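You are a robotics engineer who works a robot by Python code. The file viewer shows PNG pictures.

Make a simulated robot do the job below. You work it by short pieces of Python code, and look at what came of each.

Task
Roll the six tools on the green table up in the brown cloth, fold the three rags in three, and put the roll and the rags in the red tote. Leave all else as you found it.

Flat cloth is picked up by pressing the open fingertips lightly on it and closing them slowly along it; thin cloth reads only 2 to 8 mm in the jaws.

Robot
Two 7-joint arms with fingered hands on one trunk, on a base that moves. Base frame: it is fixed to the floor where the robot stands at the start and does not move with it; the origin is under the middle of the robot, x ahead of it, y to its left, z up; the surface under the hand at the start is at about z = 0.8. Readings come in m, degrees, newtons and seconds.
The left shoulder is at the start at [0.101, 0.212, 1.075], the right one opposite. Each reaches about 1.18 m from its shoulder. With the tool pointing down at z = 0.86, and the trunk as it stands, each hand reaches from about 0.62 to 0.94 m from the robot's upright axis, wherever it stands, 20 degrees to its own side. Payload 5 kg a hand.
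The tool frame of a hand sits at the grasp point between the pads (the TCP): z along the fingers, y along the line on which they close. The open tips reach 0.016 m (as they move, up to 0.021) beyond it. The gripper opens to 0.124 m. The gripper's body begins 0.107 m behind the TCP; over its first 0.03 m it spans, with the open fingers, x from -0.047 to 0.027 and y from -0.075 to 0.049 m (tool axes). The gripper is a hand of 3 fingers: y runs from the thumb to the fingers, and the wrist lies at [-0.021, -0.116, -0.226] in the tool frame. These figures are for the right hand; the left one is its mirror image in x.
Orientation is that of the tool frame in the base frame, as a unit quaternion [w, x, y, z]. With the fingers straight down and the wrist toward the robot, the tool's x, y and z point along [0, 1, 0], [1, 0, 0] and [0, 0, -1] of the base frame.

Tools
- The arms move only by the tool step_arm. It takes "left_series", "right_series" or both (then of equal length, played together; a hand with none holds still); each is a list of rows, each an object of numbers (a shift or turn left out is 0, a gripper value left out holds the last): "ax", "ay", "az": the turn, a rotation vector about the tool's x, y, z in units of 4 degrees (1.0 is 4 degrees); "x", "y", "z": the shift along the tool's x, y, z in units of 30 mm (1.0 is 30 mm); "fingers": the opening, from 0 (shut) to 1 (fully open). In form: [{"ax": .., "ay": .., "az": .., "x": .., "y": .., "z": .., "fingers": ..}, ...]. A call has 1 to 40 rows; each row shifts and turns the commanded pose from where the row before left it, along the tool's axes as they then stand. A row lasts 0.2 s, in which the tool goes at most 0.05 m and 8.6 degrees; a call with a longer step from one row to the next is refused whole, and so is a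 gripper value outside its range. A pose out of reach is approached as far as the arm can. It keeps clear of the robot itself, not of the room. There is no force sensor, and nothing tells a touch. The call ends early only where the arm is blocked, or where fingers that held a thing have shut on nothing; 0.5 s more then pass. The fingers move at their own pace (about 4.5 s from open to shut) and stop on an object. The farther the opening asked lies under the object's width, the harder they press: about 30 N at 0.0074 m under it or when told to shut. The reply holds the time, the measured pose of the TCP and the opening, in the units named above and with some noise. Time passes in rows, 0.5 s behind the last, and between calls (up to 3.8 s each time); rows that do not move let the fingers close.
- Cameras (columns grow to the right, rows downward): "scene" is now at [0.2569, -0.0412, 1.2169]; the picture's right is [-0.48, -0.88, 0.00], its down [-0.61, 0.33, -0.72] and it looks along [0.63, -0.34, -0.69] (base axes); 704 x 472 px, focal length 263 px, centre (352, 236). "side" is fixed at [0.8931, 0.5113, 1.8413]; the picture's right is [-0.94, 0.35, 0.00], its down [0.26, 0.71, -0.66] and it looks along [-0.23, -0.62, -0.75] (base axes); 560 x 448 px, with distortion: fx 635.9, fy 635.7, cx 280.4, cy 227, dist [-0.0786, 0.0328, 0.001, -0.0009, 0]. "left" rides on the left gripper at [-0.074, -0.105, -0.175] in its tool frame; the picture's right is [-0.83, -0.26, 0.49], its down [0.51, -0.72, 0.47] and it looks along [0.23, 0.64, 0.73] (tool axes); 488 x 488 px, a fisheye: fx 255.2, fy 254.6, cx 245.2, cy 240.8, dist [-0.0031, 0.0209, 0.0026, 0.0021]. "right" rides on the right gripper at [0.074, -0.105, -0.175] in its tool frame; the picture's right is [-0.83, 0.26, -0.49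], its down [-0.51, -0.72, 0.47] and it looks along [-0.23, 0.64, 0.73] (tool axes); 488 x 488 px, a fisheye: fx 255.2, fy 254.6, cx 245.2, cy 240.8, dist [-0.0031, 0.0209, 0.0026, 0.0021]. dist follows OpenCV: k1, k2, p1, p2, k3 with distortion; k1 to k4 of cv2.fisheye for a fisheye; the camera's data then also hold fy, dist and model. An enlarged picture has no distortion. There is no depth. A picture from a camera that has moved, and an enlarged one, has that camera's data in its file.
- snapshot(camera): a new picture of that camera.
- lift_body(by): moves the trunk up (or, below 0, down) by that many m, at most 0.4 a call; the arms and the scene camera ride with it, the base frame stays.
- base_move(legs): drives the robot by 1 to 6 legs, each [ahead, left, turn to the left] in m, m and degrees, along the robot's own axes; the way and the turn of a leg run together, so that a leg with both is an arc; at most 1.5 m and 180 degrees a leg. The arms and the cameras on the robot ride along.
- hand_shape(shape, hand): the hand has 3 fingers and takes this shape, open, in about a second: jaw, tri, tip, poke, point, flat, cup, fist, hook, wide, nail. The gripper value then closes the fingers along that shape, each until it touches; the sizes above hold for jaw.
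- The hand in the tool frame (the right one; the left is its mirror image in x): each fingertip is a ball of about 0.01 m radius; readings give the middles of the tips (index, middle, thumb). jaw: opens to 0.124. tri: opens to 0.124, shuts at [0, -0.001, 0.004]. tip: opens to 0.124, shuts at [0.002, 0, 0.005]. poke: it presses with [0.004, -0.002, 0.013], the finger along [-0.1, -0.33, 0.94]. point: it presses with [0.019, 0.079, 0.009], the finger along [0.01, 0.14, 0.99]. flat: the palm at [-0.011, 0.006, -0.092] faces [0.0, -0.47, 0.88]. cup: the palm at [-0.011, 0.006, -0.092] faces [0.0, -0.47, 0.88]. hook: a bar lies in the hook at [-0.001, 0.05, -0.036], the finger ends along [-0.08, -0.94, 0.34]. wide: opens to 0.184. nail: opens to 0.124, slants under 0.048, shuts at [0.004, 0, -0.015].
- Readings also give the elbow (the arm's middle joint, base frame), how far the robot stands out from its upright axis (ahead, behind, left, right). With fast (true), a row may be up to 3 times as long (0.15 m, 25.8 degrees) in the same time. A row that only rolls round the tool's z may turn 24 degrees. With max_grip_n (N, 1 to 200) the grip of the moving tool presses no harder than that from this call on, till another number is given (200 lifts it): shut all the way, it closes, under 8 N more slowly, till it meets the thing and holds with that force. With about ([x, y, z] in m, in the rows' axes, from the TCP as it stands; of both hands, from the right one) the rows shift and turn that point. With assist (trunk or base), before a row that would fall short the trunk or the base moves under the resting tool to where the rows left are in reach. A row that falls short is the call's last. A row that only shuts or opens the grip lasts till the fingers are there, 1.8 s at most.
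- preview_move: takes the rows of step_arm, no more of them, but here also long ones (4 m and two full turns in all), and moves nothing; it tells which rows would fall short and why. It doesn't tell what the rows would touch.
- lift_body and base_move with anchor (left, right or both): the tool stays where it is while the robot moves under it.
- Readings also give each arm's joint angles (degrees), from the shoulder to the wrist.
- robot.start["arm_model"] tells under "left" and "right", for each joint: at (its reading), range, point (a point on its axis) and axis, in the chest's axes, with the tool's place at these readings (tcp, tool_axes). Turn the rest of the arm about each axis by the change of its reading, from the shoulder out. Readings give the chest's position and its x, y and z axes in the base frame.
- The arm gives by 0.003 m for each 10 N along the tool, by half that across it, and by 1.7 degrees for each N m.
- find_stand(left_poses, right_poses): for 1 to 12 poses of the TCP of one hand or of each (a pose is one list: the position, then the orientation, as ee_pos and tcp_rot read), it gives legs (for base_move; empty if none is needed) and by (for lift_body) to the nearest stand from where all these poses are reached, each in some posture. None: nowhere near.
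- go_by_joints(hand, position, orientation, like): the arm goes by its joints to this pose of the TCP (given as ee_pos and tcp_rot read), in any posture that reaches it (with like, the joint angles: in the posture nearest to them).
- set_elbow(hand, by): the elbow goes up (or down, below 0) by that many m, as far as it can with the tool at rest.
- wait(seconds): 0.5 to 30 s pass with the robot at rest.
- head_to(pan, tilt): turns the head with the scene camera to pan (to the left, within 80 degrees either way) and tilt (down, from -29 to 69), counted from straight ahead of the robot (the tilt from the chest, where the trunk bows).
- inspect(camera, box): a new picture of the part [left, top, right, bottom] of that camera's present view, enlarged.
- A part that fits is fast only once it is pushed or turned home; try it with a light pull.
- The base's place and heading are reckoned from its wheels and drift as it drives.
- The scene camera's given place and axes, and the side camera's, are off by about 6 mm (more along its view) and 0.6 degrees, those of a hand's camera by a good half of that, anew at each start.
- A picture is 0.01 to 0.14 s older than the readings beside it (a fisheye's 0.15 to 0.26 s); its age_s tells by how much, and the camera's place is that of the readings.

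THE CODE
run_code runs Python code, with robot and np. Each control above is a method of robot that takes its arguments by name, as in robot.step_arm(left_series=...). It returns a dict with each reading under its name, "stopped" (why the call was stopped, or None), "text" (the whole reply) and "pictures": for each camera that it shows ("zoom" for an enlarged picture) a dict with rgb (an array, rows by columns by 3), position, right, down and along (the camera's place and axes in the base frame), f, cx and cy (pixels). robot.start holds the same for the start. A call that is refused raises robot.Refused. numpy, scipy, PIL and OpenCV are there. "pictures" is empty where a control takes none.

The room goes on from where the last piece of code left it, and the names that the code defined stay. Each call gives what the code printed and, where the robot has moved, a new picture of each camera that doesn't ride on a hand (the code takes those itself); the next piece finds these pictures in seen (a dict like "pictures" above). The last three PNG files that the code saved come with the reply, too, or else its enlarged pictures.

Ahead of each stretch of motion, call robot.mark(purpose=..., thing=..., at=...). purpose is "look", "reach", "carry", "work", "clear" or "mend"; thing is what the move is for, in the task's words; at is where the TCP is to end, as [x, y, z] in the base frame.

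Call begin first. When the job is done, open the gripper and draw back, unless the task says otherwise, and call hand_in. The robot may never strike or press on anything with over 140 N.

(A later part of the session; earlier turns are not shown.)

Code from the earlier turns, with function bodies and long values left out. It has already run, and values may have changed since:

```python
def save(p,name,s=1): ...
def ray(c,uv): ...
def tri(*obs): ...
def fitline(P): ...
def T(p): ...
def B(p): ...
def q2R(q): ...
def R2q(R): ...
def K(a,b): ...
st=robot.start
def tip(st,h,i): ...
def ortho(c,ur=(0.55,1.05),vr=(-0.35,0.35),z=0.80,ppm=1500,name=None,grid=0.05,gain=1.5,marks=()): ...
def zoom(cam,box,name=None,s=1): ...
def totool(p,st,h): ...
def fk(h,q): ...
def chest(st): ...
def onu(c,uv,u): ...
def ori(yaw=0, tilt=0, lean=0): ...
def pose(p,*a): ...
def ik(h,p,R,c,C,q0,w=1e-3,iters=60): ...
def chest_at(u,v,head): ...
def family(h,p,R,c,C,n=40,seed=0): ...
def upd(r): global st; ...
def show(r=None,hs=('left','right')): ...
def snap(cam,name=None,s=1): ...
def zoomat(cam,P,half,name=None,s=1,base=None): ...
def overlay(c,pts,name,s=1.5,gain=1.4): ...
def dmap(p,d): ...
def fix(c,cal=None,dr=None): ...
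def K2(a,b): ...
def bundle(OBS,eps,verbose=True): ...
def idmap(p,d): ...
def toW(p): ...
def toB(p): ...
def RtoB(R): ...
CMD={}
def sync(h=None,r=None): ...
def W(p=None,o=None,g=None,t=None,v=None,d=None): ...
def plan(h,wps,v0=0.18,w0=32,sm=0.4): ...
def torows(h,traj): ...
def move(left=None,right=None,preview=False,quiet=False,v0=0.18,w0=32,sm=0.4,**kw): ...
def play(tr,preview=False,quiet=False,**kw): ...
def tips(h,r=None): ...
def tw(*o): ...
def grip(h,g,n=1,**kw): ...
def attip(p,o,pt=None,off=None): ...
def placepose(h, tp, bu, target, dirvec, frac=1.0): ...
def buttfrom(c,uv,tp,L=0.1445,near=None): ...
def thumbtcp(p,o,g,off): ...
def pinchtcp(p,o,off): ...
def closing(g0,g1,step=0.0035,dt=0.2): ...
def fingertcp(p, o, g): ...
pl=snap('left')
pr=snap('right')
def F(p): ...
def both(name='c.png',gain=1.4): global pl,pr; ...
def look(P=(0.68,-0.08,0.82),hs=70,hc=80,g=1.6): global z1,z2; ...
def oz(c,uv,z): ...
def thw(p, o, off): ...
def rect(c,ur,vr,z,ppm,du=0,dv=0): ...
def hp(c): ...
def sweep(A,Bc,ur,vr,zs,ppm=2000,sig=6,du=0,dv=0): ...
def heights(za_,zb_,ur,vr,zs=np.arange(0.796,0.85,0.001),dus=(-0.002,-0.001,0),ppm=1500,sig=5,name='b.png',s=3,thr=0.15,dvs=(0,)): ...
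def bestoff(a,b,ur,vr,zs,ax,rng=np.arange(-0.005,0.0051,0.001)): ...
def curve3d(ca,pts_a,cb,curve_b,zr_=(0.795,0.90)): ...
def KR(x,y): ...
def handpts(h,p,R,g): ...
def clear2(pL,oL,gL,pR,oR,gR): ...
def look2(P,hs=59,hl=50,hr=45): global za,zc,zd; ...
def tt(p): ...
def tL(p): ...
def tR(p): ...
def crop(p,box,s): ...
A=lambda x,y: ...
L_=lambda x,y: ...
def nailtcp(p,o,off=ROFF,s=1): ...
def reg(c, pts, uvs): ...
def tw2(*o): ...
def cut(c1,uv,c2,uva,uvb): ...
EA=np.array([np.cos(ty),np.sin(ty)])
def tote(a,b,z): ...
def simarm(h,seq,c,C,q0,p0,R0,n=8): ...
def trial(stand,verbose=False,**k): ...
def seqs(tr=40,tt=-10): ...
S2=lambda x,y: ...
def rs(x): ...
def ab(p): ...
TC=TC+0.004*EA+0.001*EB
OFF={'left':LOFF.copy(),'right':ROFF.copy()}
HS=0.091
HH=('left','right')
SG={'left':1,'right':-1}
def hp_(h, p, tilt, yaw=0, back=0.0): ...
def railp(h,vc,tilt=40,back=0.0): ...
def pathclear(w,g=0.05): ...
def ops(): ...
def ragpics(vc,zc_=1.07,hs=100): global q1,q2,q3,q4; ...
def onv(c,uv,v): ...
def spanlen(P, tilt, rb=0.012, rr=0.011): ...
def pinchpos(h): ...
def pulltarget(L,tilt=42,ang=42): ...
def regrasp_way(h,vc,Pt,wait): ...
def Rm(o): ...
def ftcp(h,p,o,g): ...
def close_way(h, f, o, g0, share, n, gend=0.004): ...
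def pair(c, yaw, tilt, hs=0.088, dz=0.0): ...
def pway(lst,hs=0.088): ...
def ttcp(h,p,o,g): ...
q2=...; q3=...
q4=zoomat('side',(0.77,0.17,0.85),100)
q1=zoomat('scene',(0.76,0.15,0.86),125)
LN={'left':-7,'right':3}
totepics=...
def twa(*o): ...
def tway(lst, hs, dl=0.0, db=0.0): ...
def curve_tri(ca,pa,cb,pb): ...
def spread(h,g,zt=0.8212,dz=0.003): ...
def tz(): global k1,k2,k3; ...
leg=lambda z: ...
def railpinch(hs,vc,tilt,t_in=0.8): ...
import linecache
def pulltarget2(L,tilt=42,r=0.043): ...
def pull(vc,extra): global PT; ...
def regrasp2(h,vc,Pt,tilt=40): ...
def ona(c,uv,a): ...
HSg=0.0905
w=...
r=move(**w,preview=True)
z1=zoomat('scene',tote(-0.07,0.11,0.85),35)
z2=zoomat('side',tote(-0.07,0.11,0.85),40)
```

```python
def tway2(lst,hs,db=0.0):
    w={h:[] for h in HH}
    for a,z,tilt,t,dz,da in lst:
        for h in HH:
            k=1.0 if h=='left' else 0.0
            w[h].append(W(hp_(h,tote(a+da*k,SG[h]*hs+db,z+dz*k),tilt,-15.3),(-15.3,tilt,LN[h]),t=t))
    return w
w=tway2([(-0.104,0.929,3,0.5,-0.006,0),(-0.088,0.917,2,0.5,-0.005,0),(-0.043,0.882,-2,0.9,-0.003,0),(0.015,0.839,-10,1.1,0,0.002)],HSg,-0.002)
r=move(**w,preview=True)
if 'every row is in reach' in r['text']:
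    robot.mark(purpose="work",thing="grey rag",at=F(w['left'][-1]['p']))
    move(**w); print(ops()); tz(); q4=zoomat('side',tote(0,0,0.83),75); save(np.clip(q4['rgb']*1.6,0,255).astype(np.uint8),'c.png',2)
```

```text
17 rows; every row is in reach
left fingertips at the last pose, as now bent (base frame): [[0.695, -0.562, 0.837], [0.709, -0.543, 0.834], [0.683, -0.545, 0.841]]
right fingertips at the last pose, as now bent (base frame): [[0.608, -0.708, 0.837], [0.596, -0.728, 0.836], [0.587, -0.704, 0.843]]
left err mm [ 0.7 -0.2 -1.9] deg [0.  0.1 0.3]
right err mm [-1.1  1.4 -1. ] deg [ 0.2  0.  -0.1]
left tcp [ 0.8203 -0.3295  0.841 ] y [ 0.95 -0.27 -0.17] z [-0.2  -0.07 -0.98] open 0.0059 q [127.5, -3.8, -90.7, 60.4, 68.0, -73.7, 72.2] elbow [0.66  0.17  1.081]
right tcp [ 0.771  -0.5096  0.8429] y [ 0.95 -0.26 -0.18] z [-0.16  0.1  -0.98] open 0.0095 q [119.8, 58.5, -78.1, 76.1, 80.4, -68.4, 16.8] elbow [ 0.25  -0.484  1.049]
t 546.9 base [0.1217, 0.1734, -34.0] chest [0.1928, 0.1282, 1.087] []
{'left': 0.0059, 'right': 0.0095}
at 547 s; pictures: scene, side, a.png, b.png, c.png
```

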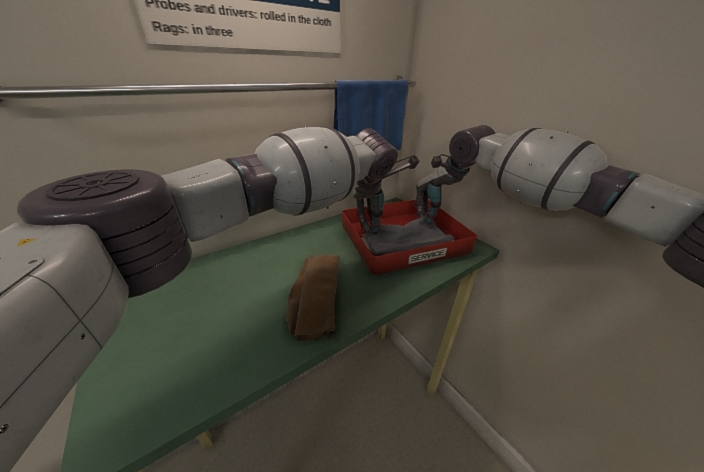

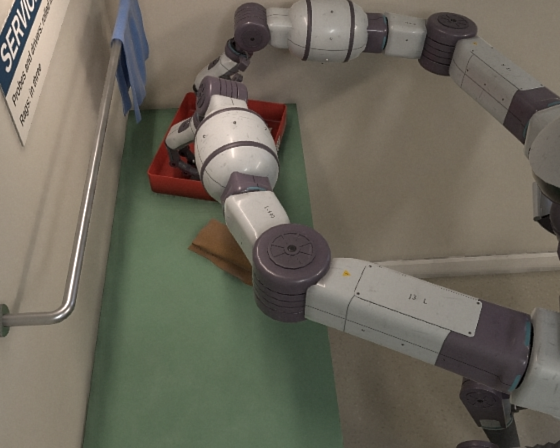

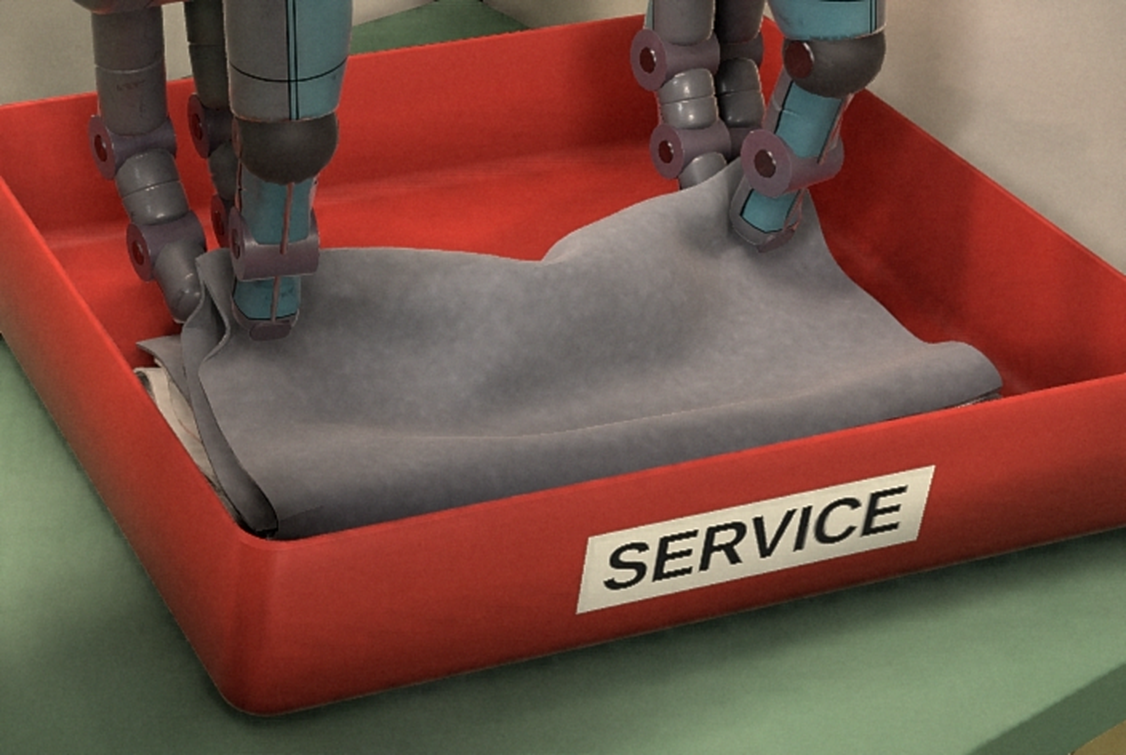

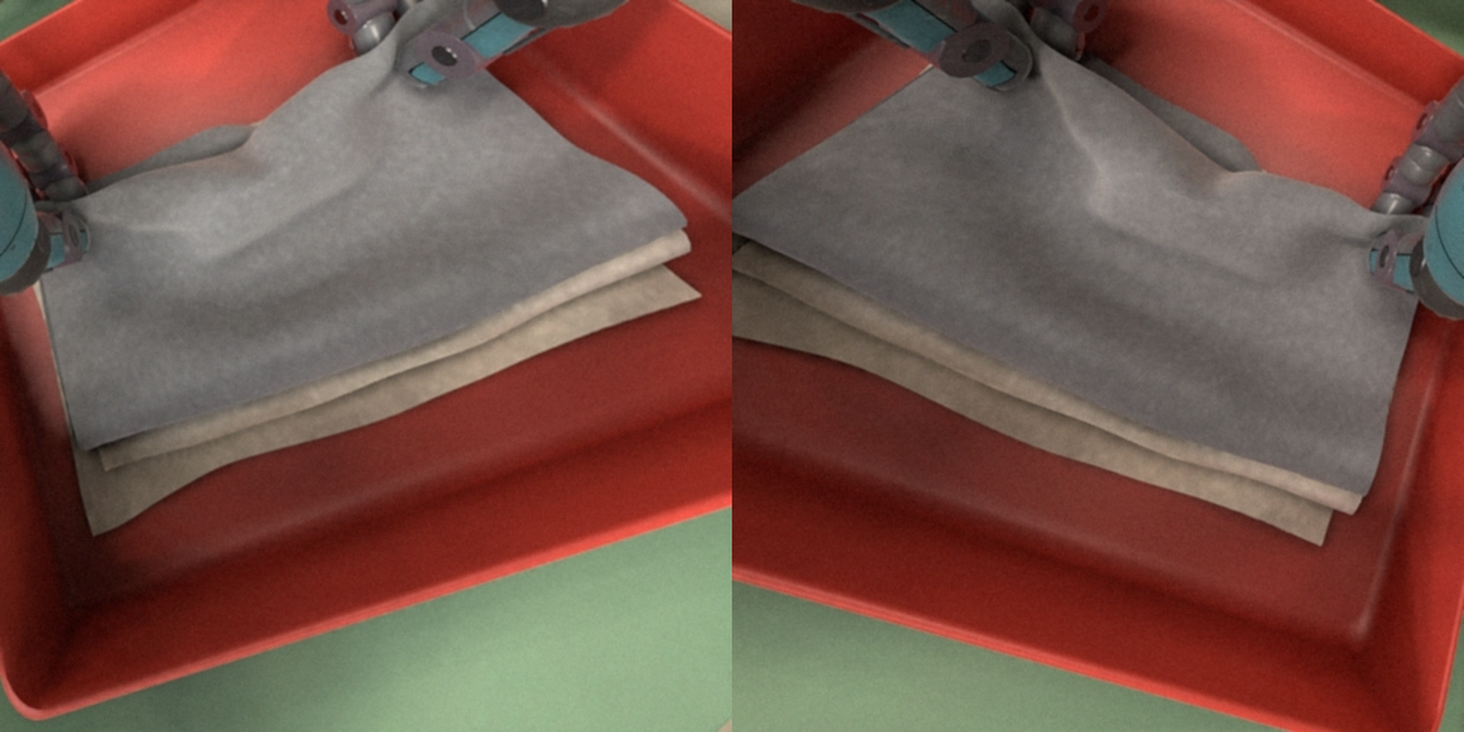

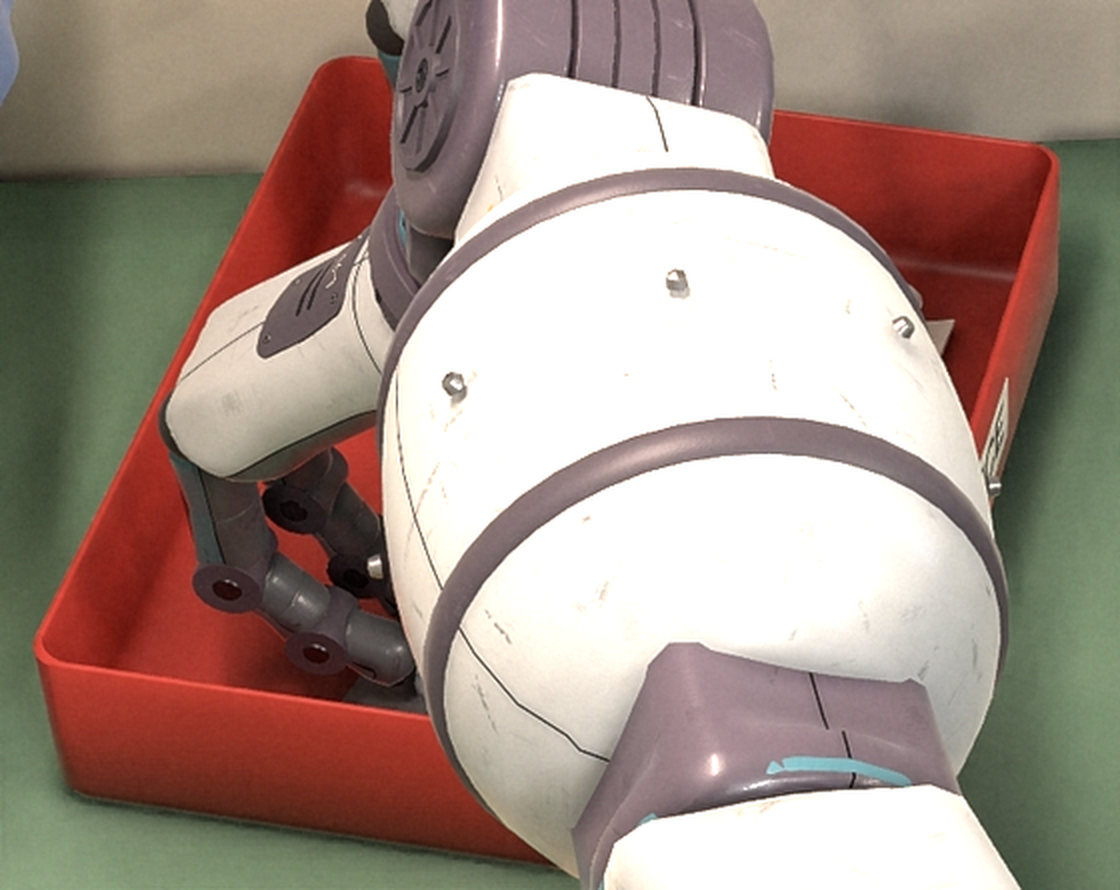

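```python
def release_way(h,gend=0.026,tilt1=-4,dz=-0.003,da=0.005):
    o0=(-15.3,-10,LN[h]); th=toW(CMD[h][0])+OFF[h]+Rm(o0)@np.array([0,-0.011,0.0025]); out=[]
    for s in np.linspace(0,1,6)[1:]:
        o=(-15.3,-10+(tilt1+10)*s,LN[h]); g=0.004+(gend-0.004)*s
        out.append(W(ttcp(h,th+np.r_[EA*da*s,dz*s],o,g),o,g=max(g,0.013),t=0.25))
    return out+[W(t=0.5)]
w={h:release_way(h) for h in HH}
robot.mark(purpose="clear",thing="grey rag",at=F(w['left'][-2]['p']))
move(**w,sm=0.2); print(ops()); tz()
for h in HH: print(h,[ab(p) for p in tips(h)+OFF[h]])
```

```text
left err mm [ 0.1 -0.3 -1.3] deg [ 0.2 -0.3  0.2]
right err mm [-1.7  1.3 -1.5] deg [ 0.2 -0.2 -0.1]
left tcp [ 0.8369 -0.3343  0.8389] y [ 0.96 -0.27 -0.07] z [-0.1  -0.1  -0.99] open 0.0259 q [127.9, -3.3, -93.1, 61.9, 63.4, -70.2, 75.3] elbow [0.661 0.173 1.084]
right tcp [ 0.7877 -0.5144  0.8397] y [ 0.96 -0.26 -0.07] z [-0.06  0.07 -1.  ] open 0.0259 q [118.1, 59.4, -77.2, 77.6, 77.7, -62.1, 17.9] elbow [ 0.243 -0.486  1.042]
t 549.0 base [0.1217, 0.1733, -34.0] chest [0.1925, 0.1281, 1.0874] []
{'left': 0.0259, 'right': 0.0259}
left [array([0.0582, 0.0801, 0.8334]), array([0.0586, 0.1037, 0.8299]), array([0.0111, 0.0884, 0.8368])]
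right [array([ 0.0551, -0.0844,  0.8326]), array([ 0.053 , -0.1076,  0.8311]), array([ 0.008 , -0.0919,  0.8369])]
at 549 s; pictures: scene, side, a.png, b.png
```

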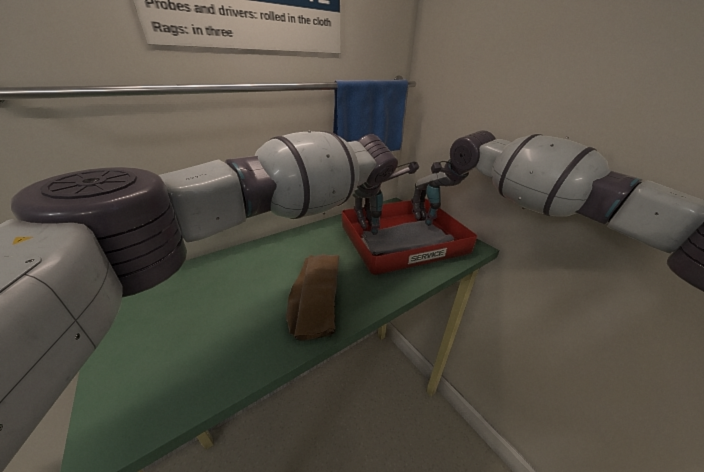

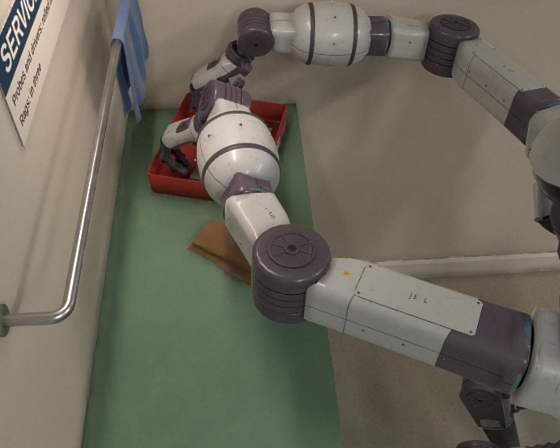

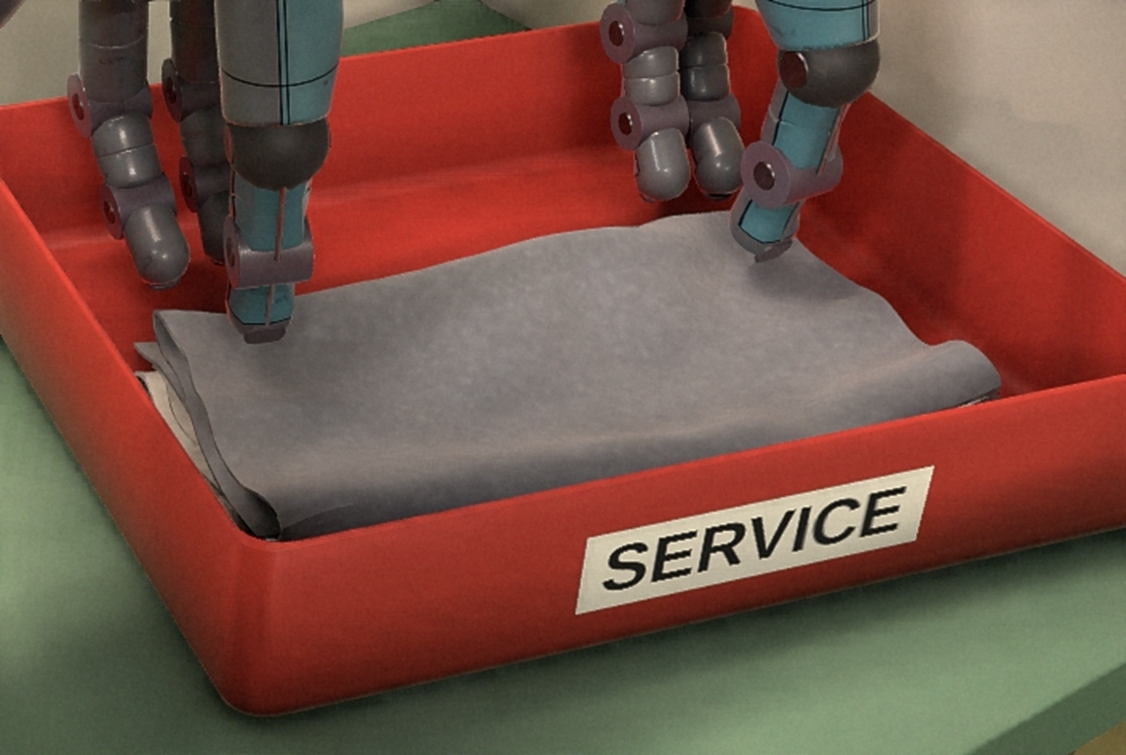

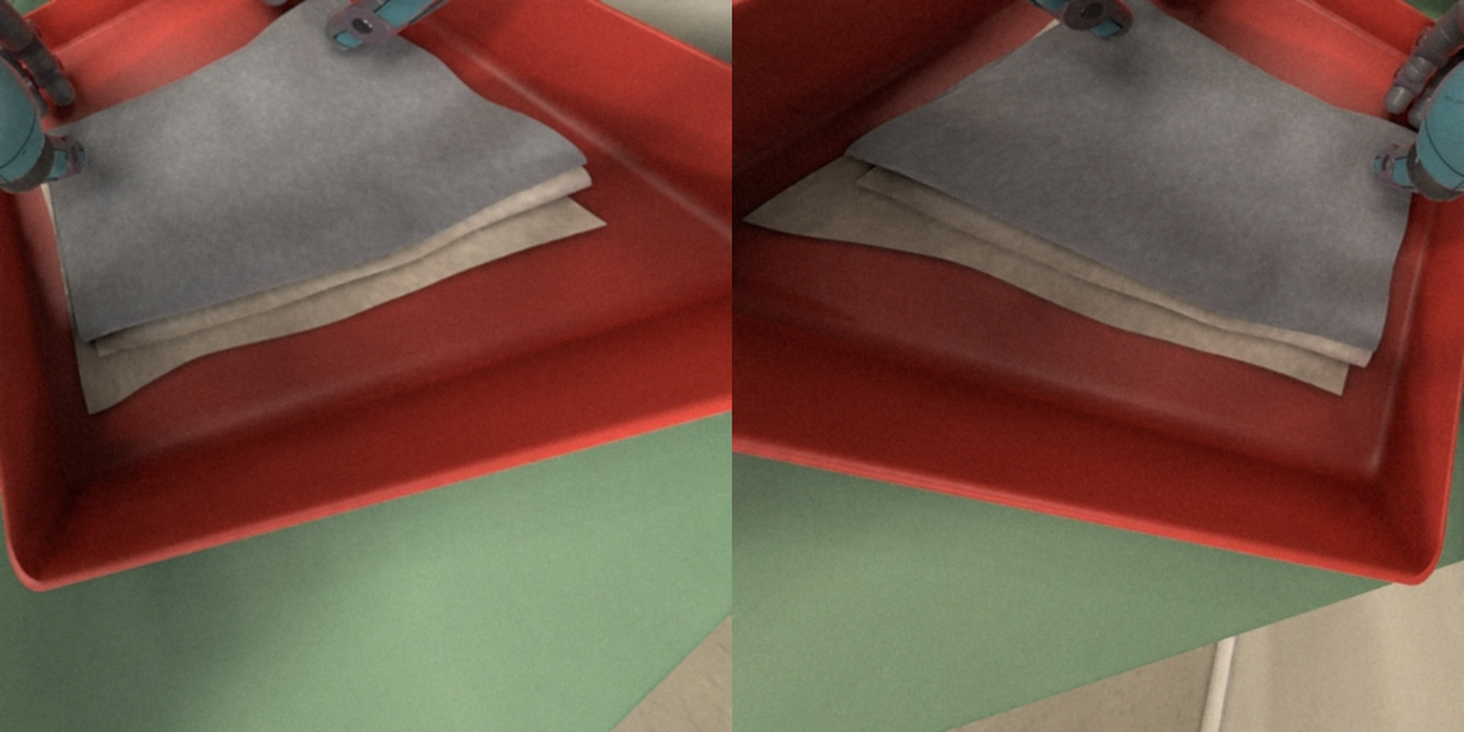

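```python
vc=-0.401
def simseq(h,ws):
    c,C=chest(st); q0=st[h+'_joint angles']; p,R,_,_=fk(h,q0); seq=[]; o=None
    for i,x in enumerate(ws):
        o=x['o'] or o
        if x['p'] is not None: seq.append((i,x['p'],o))
    for x in simarm(h,seq,c,C,q0,c+C@p,C@R): print(h,x[0],x[1].round(0),'el',x[2].round(3),'wr',x[3].round(3),np.round(x[4],3))
wA={};wall={}
for h in HH:
    v=vc+SG[h]*HS; p=toW(CMD[h][0])
    wA[h]=[W(p+[-0.004,0,0.04],(-15.3,-2,LN[h]),t=0.5),W(hp_(h,(0.79 if h=='left' else 0.77,v-0.01,0.98),10,-10),(-10,10,LN[h]),g=0.046,t=0.8),
          W(hp_(h,(0.81,v,1.16),28,-3),(-3,28,LN[h]),t=1.1),W(railp(h,vc,40,0.085),(0,40,LN[h]),t=0.9),W(railp(h,vc,40,0.04),t=0.6)]
wB=pway([((0.93,vc,1.30),0,40,1.0),((0.86,vc,1.39),0,42,1.0),((0.77,vc,1.37),-4,36,1.0),(tote(-0.075,0.0,1.13),-15.3,0,2.0),(tote(0.05,0.0,0.95),-15.3,-4,2.0),(tote(-0.065,0.0,0.85),-15.3,10,2.0)],0.09)
for h in HH:
    wall[h]=wA[h]+[W(railp(h,vc,40,0.001)),W(ttcp(h,(0.951,vc+SG[h]*HS,1.218),(0,35,LN[h]),0.02),(0,35,LN[h]))]+wB[h]
    simseq(h,wall[h])
print(pathclear(wall,0.04))
r=move(**wall,preview=True)
```

```text
left 0 [131.  -3. -92.  64.  63. -72.  77.] el [0.662 0.178 1.107] wr [ 0.742 -0.258  1.105] [ 0.    19.775 -0.26 ]
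left 1 [139.  -0. -93.  79.  56. -82.  92.] el [0.661 0.2   1.178] wr [ 0.645 -0.243  1.182] [ 0.    20.818 -0.256]
left 2 [152.  -2. -93.  78.  50. -89.  94.] el [0.623 0.194 1.275] wr [ 0.602 -0.248  1.305] [ 0.    18.338 -0.248]
left 3 [156.  -4. -95.  67.  43. -83.  89.] el [0.603 0.189 1.306] wr [ 0.65  -0.248  1.362] [ 0.    13.84  -0.248]
left 4 [153.  -4. -97.  65.  41. -81.  90.] el [0.612 0.182 1.285] wr [ 0.679 -0.254  1.328] [ 0.    14.18  -0.254]
left 5 [151.  -5. -99.  62.  40. -78.  91.] el [0.619 0.175 1.265] wr [ 0.704 -0.259  1.298] [ 0.    16.888 -0.259]
left 6 [151.  -7. -96.  51.  46. -74.  81.] el [0.607 0.156 1.267] wr [ 0.742 -0.259  1.347] [ 0.    15.706 -0.259]
left 7 [156.  -7. -95.  54.  45. -77.  82.] el [0.589 0.16  1.304] wr [ 0.693 -0.26   1.398] [ 0.    13.762 -0.26 ]
left 8 [163.  -9. -92.  55.  47. -82.  79.] el [0.553 0.159 1.352] wr [ 0.62 -0.26  1.48] [ 0.     6.828 -0.26 ]
left 9 [164.  -6. -87.  66.  53. -89.  82.] el [0.556 0.182 1.366] wr [ 0.551 -0.244  1.484] [ 0.     5.581 -0.258]
left 10 [147.  -1. -81.  74.  72. -89.  79.] el [0.641 0.203 1.245] wr [ 0.632 -0.226  1.355] [ 0.     7.445 -0.24 ]
left 11 [134.  -5. -88.  57.  68. -76.  69.] el [0.652 0.163 1.137] wr [ 0.768 -0.263  1.183] [ 0.    18.151 -0.263]
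left 12 [131.   2. -98.  89.  46. -78.  99.] el [0.678 0.215 1.107] wr [ 0.605 -0.218  1.052] [ 0.    19.921 -0.257]
right 0 [120.  61. -76.  79.  78. -63.  19.] el [ 0.234 -0.489  1.054] wr [ 0.673 -0.519  1.109] [ 0.    49.757 -0.52 ]
right 1 [123.  67. -72.  88.  79. -59.  15.] el [ 0.184 -0.502  1.073] wr [ 0.612 -0.513  1.186] [ 0.    46.862 -0.518]
right 2 [129.  64. -65.  83.  85. -53.   5.] el [ 0.207 -0.496  1.103] wr [ 0.599 -0.519  1.308] [ 0.    40.521 -0.519]
right 3 [133.  54. -60.  68.  89. -47.  -6.] el [ 0.283 -0.47   1.127] wr [ 0.651 -0.535  1.365] [ 0.    37.048 -0.535]
right 4 [131.  52. -61.  67.  89. -44.  -7.] el [ 0.299 -0.464  1.114] wr [ 0.679 -0.532  1.331] [ 0.    37.358 -0.534]
right 5 [129.  50. -61.  64.  89. -41.  -8.] el [ 0.315 -0.457  1.103] wr [ 0.704 -0.53   1.301] [ 0.    39.725 -0.532]
right 6 [135.  42. -62.  52.  90. -49. -13.] el [ 0.366 -0.423  1.144] wr [ 0.743 -0.53   1.35 ] [ 0.    35.429 -0.53 ]
right 7 [137.  46. -61.  57.  89. -49. -10.] el [ 0.335 -0.439  1.157] wr [ 0.694 -0.529  1.401] [ 0.    32.808 -0.53 ]
right 8 [143.  49. -59.  61.  89. -55.  -7.] el [ 0.299 -0.451  1.188] wr [ 0.621 -0.529  1.483] [ 0.    26.713 -0.529]
right 9 [145.  60. -61.  76.  86. -62.   4.] el [ 0.221 -0.483  1.175] wr [ 0.534 -0.513  1.487] [ 0.    25.252 -0.527]
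right 10 [140.  66. -72.  88.  84. -84.  21.] el [ 0.182 -0.498  1.137] wr [ 0.565 -0.486  1.359] [ 0.    25.623 -0.508]
right 11 [128.  56. -77.  72.  81. -70.  15.] el [ 0.271 -0.477  1.089] wr [ 0.701 -0.523  1.187] [ 0.    31.998 -0.523]
right 12 [116.  77. -80. 103.  67. -47.  33.] el [ 0.096 -0.508  1.055] wr [ 0.538 -0.478  1.056] [ 0.    40.67  -0.517]
0.02
69 rows; every row is in reach
left fingertips at the last pose, as now bent (base frame): [[0.637, -0.524, 0.853], [0.65, -0.504, 0.85], [0.602, -0.493, 0.845]]
right fingertips at the last pose, as now bent (base frame): [[0.55, -0.669, 0.854], [0.537, -0.688, 0.852], [0.506, -0.651, 0.846]]
at 549 s; pictures: scene, side
```

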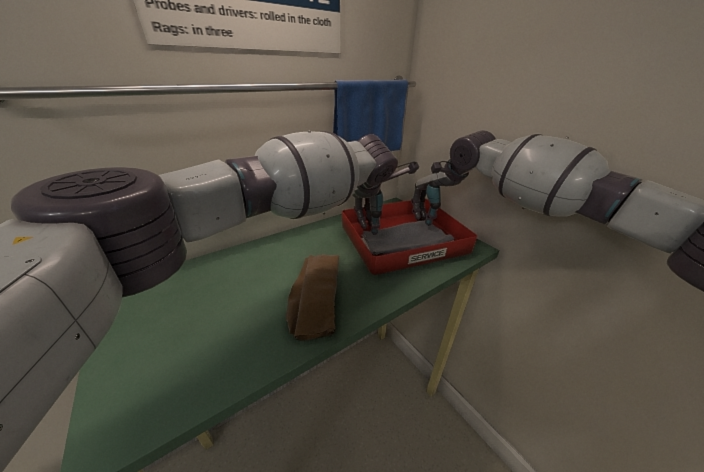

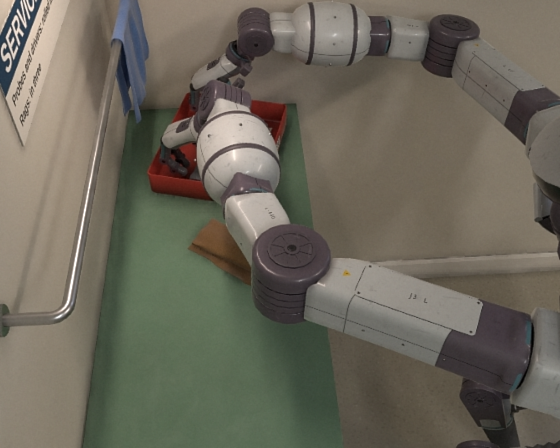

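```python
LN['right']=2; RAG='blue rag'
for h in HH:
    v=vc+SG[h]*HS; p=toW(CMD[h][0])
    wA[h]=[W(p+[-0.004,0,0.04],(-15.3,-2,LN[h]),t=0.5),W(hp_(h,(0.79 if h=='left' else 0.77,v-0.008,0.98),10,-10),(-10,10,LN[h]),g=0.046,t=0.8),
          W(hp_(h,(0.81,v,1.16),28,-3),(-3,28,LN[h]),t=1.1),W(railp(h,vc,40,0.085),(0,40,LN[h]),t=0.9),W(railp(h,vc,40,0.04),t=0.6)]
print(pathclear(wA,0.046))
robot.mark(purpose='reach',thing=RAG,at=F(wA['left'][-1]['p']))
move(**wA); ragpics(vc,1.10,80)
```

```text
0.019
left err mm [ 0.6 -0.2 -1.7] deg [ 0.2 -0.1 -0.2]
right err mm [-0.4  0.3 -0.8] deg [-0.  -0.1 -0. ]
left tcp [ 0.9105 -0.3032  1.2308] y [0.77 0.   0.64] z [ 0.63 -0.12 -0.76] open 0.0448 q [148.9, -3.9, -90.1, 64.7, 34.9, -83.6, 86.1] elbow [0.626 0.179 1.254]
right tcp [ 0.9116 -0.4986  1.2329] y [ 0.77 -0.    0.64] z [ 0.64  0.03 -0.77] open 0.0458 q [130.6, 51.9, -61.1, 67.5, 87.1, -43.7, -5.5] elbow [ 0.297 -0.465  1.114]
t 553.9 base [0.1217, 0.1734, -34.0] chest [0.1928, 0.1278, 1.0869] []
at 554 s; pictures: scene, side, a.png, b.png, c.png
```

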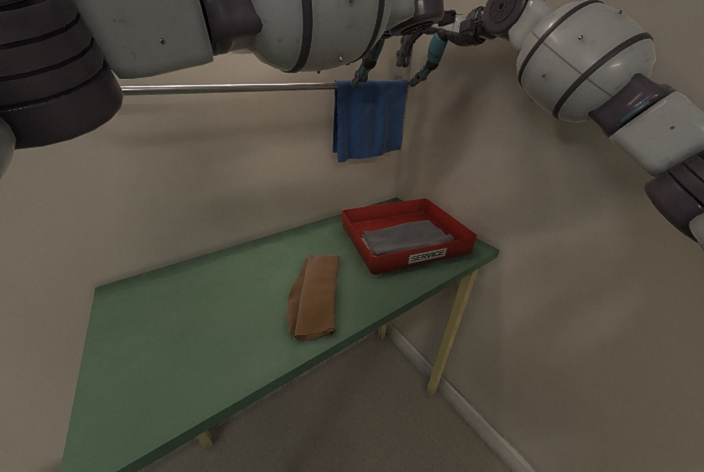

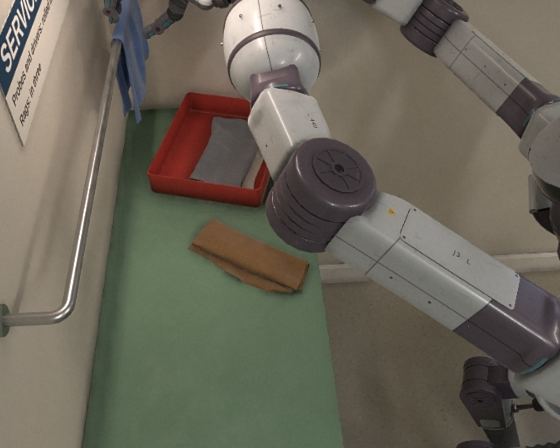

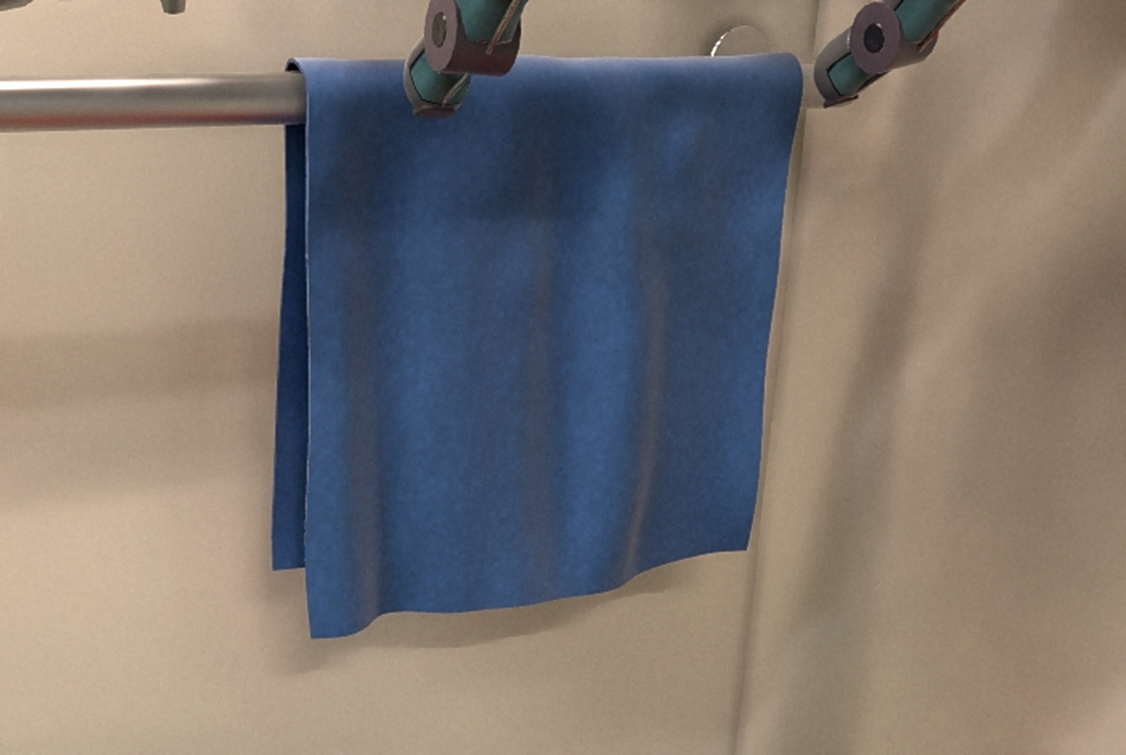

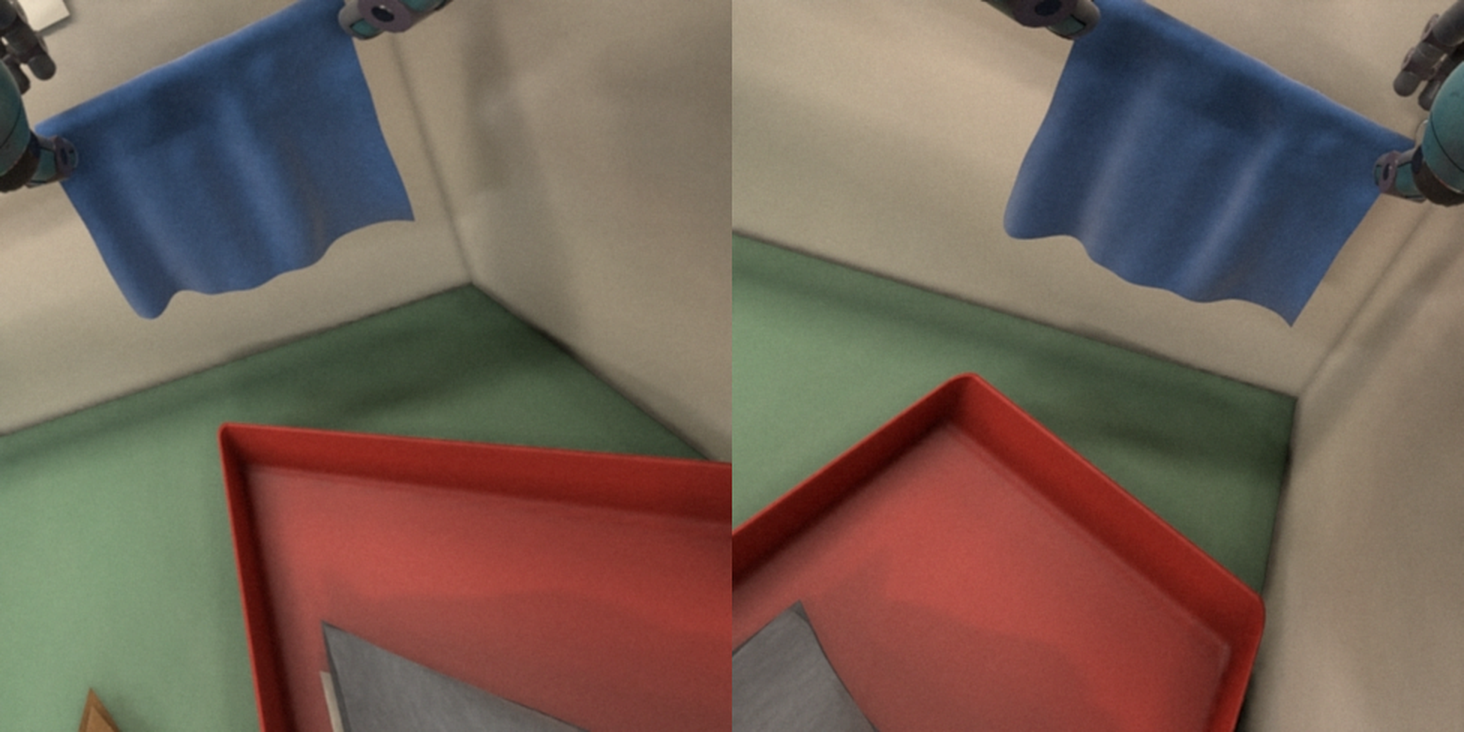

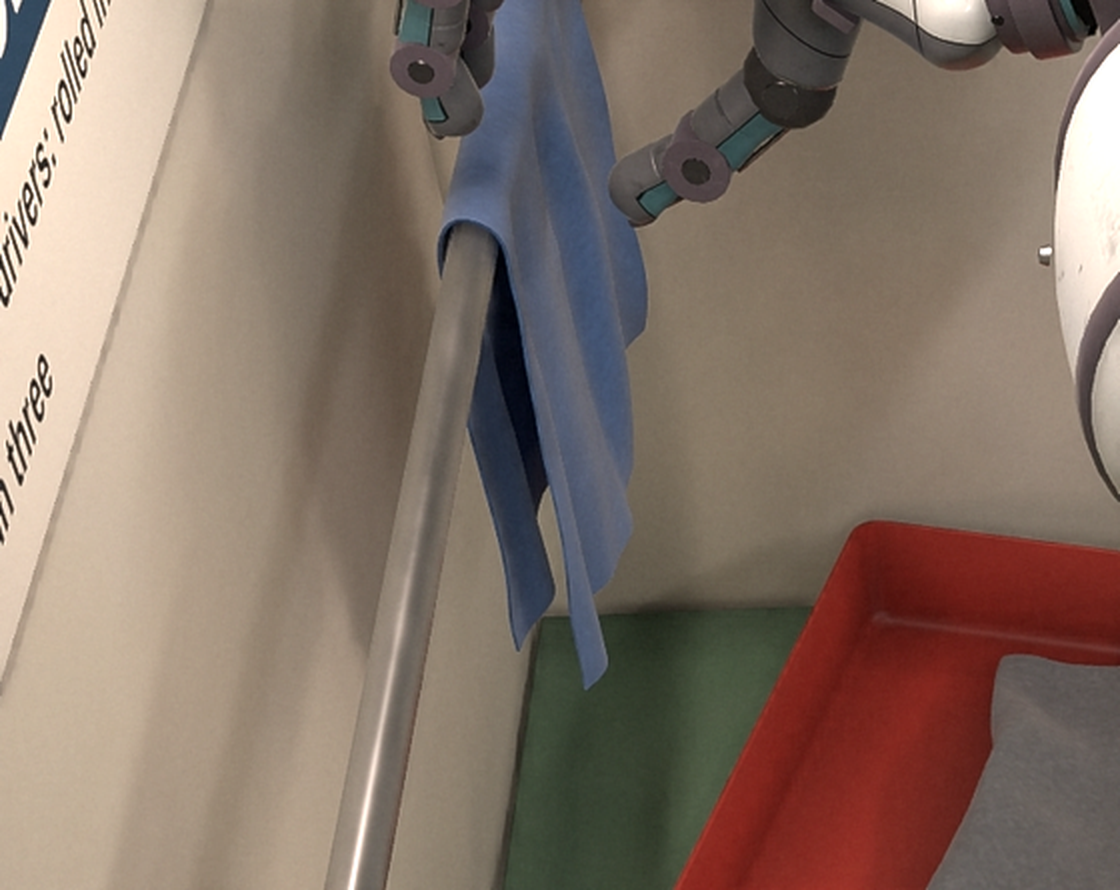

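```python
fl=tw((q1,A(311,638)),(q4,S2(587,688))); print('FL',fl,leg(fl[0][2]))
bl=tw((q1,A(273,570)),(q4,S2(518,652))); print('BL',bl,leg(bl[0][2]))
fr=tw((q1,A(747,549)),(q2,L_(414,220)),(q3,KR(1292,326))); print('FR',fr,leg(fr[0][2]))
print('top L',tw((q1,A(294,59)),(q4,S2(470,221))), 'R edge',onu(fix(q1),A(802,85),0.93))
print('thumb L seen',tw((q1,A(434,80)),(q4,S2(638,187))),(tips('left')+OFF['left'])[2])
print('corner',tw((q2,L_(472,283)),(q3,KR(1297,398)),(q4,S2(541,618))))
z1=zoomat('left',(0.94,-0.5,1.21),55); z2=zoomat('right',(0.94,-0.3,1.21),55)
save(np.clip(np.hstack([z1['rgb'],z2['rgb']])*1.5,0,255).astype(np.uint8),'b.png',1.5); both()
```

```text
FL (array([ 0.9375, -0.2829,  1.013 ]), array([0.0002, 0.0002])) 0.20329771898800206
BL (array([ 0.9586, -0.2783,  1.0352]), array([0.0002, 0.0002])) 0.1810953717603558
FR (array([ 0.9322, -0.5133,  1.0172]), array([0.0017, 0.003 , 0.0046])) 0.19908370941455675
top L (array([ 0.9428, -0.2829,  1.2109]), array([0.0001, 0.0001])) R edge [ 0.93   -0.5115  1.2007]
thumb L seen (array([ 0.8899, -0.3052,  1.2072]), array([0.0009, 0.0009])) [ 0.8906 -0.305   1.2073]
corner (array([ 1.0241, -0.6121,  0.7911]), array([0.0041, 0.0058, 0.0018]))
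at 554 s; pictures: b.png, c.png
```

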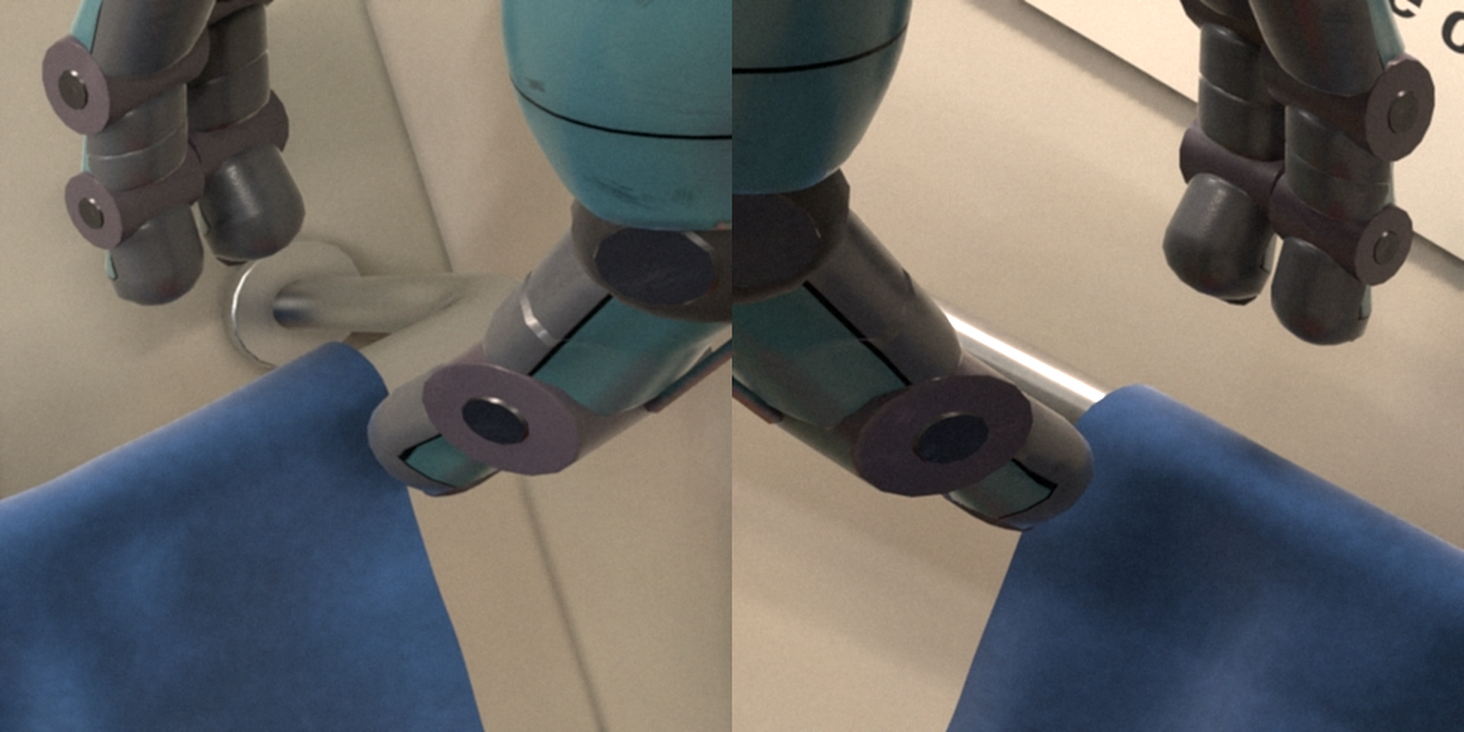

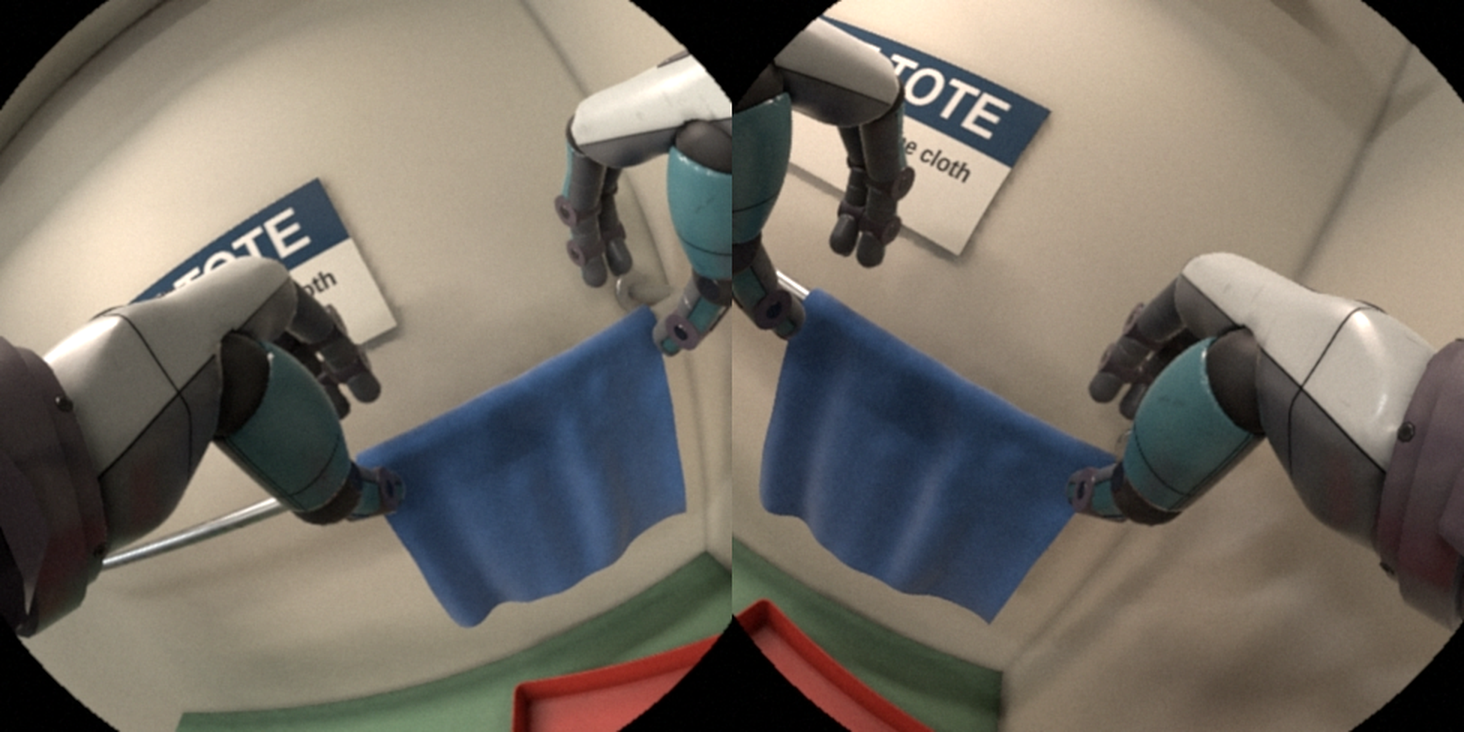

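```python
vc=-0.399; UP={'left':0.953,'right':0.950}; ZP={'left':1.2175,'right':1.2185}
railpinch(HH,vc,40,0.9)
move(**{h:[W(railp(h,vc,40,0.026),g=0.0,t=1.6)] for h in HH},quiet=True); print(ops())
if all(0.0025<o<0.014 for o in ops().values()):
    w={}
    for h in HH:
        v=vc+SG[h]*HS; o=(0,35,LN[h])
        w[h]=[W(ttcp(h,(0.932,v,1.229),(0,37,LN[h]),0.0),(0,37,LN[h]),t=0.7),W(ttcp(h,(UP[h]-0.002,v,1.228),o,0.0),o,t=0.6),W(ttcp(h,(UP[h],v,ZP[h]),o,0.0),t=0.6)]
    robot.mark(purpose='work',thing=RAG,at=F(w['left'][-1]['p']))
    move(**w); print(ops())
for h in HH: print(h,(tips(h)+OFF[h]).round(4))
def railpics():
    global q1,q2,q3,q4
    q1=zoomat('scene',(0.94,vc,1.12),85); save(np.clip(q1['rgb']*1.8,0,255).astype(np.uint8),'a.png',1.6)
    q2=zoomat('left',(0.94,vc-0.08,1.17),85); q3=zoomat('right',(0.94,vc+0.08,1.17),85)
    save(np.clip(np.hstack([q2['rgb'],q3['rgb']])*1.5,0,255).astype(np.uint8),'b.png',1.5)
    q4=zoomat('side',(0.95,vc+0.09,1.13),85); save(np.clip(q4['rgb']*1.2,0,255).astype(np.uint8),'c.png',2)
railpics()
```

```text
after closing {'left': 0.0119, 'right': 0.0133}
{'left': 0.0098, 'right': 0.0119}
left err mm [ 1.3 -0.1 -1.5] deg [ 0.3 -0.  -0.1]
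right err mm [-0.7  0.2 -0.8] deg [0.2 0.1 0.1]
left tcp [ 0.9588 -0.3062  1.2243] y [0.82 0.   0.57] z [ 0.57 -0.12 -0.82] open 0.0098 q [147.4, -6.5, -88.2, 53.0, 38.5, -77.8, 79.4] elbow [0.621 0.158 1.241]
right tcp [ 0.9563 -0.4953  1.2271] y [ 0.82 -0.    0.57] z [ 0.57  0.04 -0.82] open 0.0119 q [134.7, 44.2, -64.2, 55.4, 89.0, -48.1, -10.1] elbow [ 0.351 -0.433  1.14 ]
t 562.3 base [0.1217, 0.1733, -34.0] chest [0.1929, 0.128, 1.0858] []
{'left': 0.0098, 'right': 0.0119}
left [[ 0.9733 -0.3172  1.2292]
 [ 0.9777 -0.2938  1.2281]
 [ 0.9559 -0.3093  1.2175]]
right [[ 0.9665 -0.4825  1.2281]
 [ 0.9728 -0.5045  1.2315]
 [ 0.9487 -0.4888  1.2185]]
at 562 s; pictures: scene, side, a.png, b.png, c.png
```

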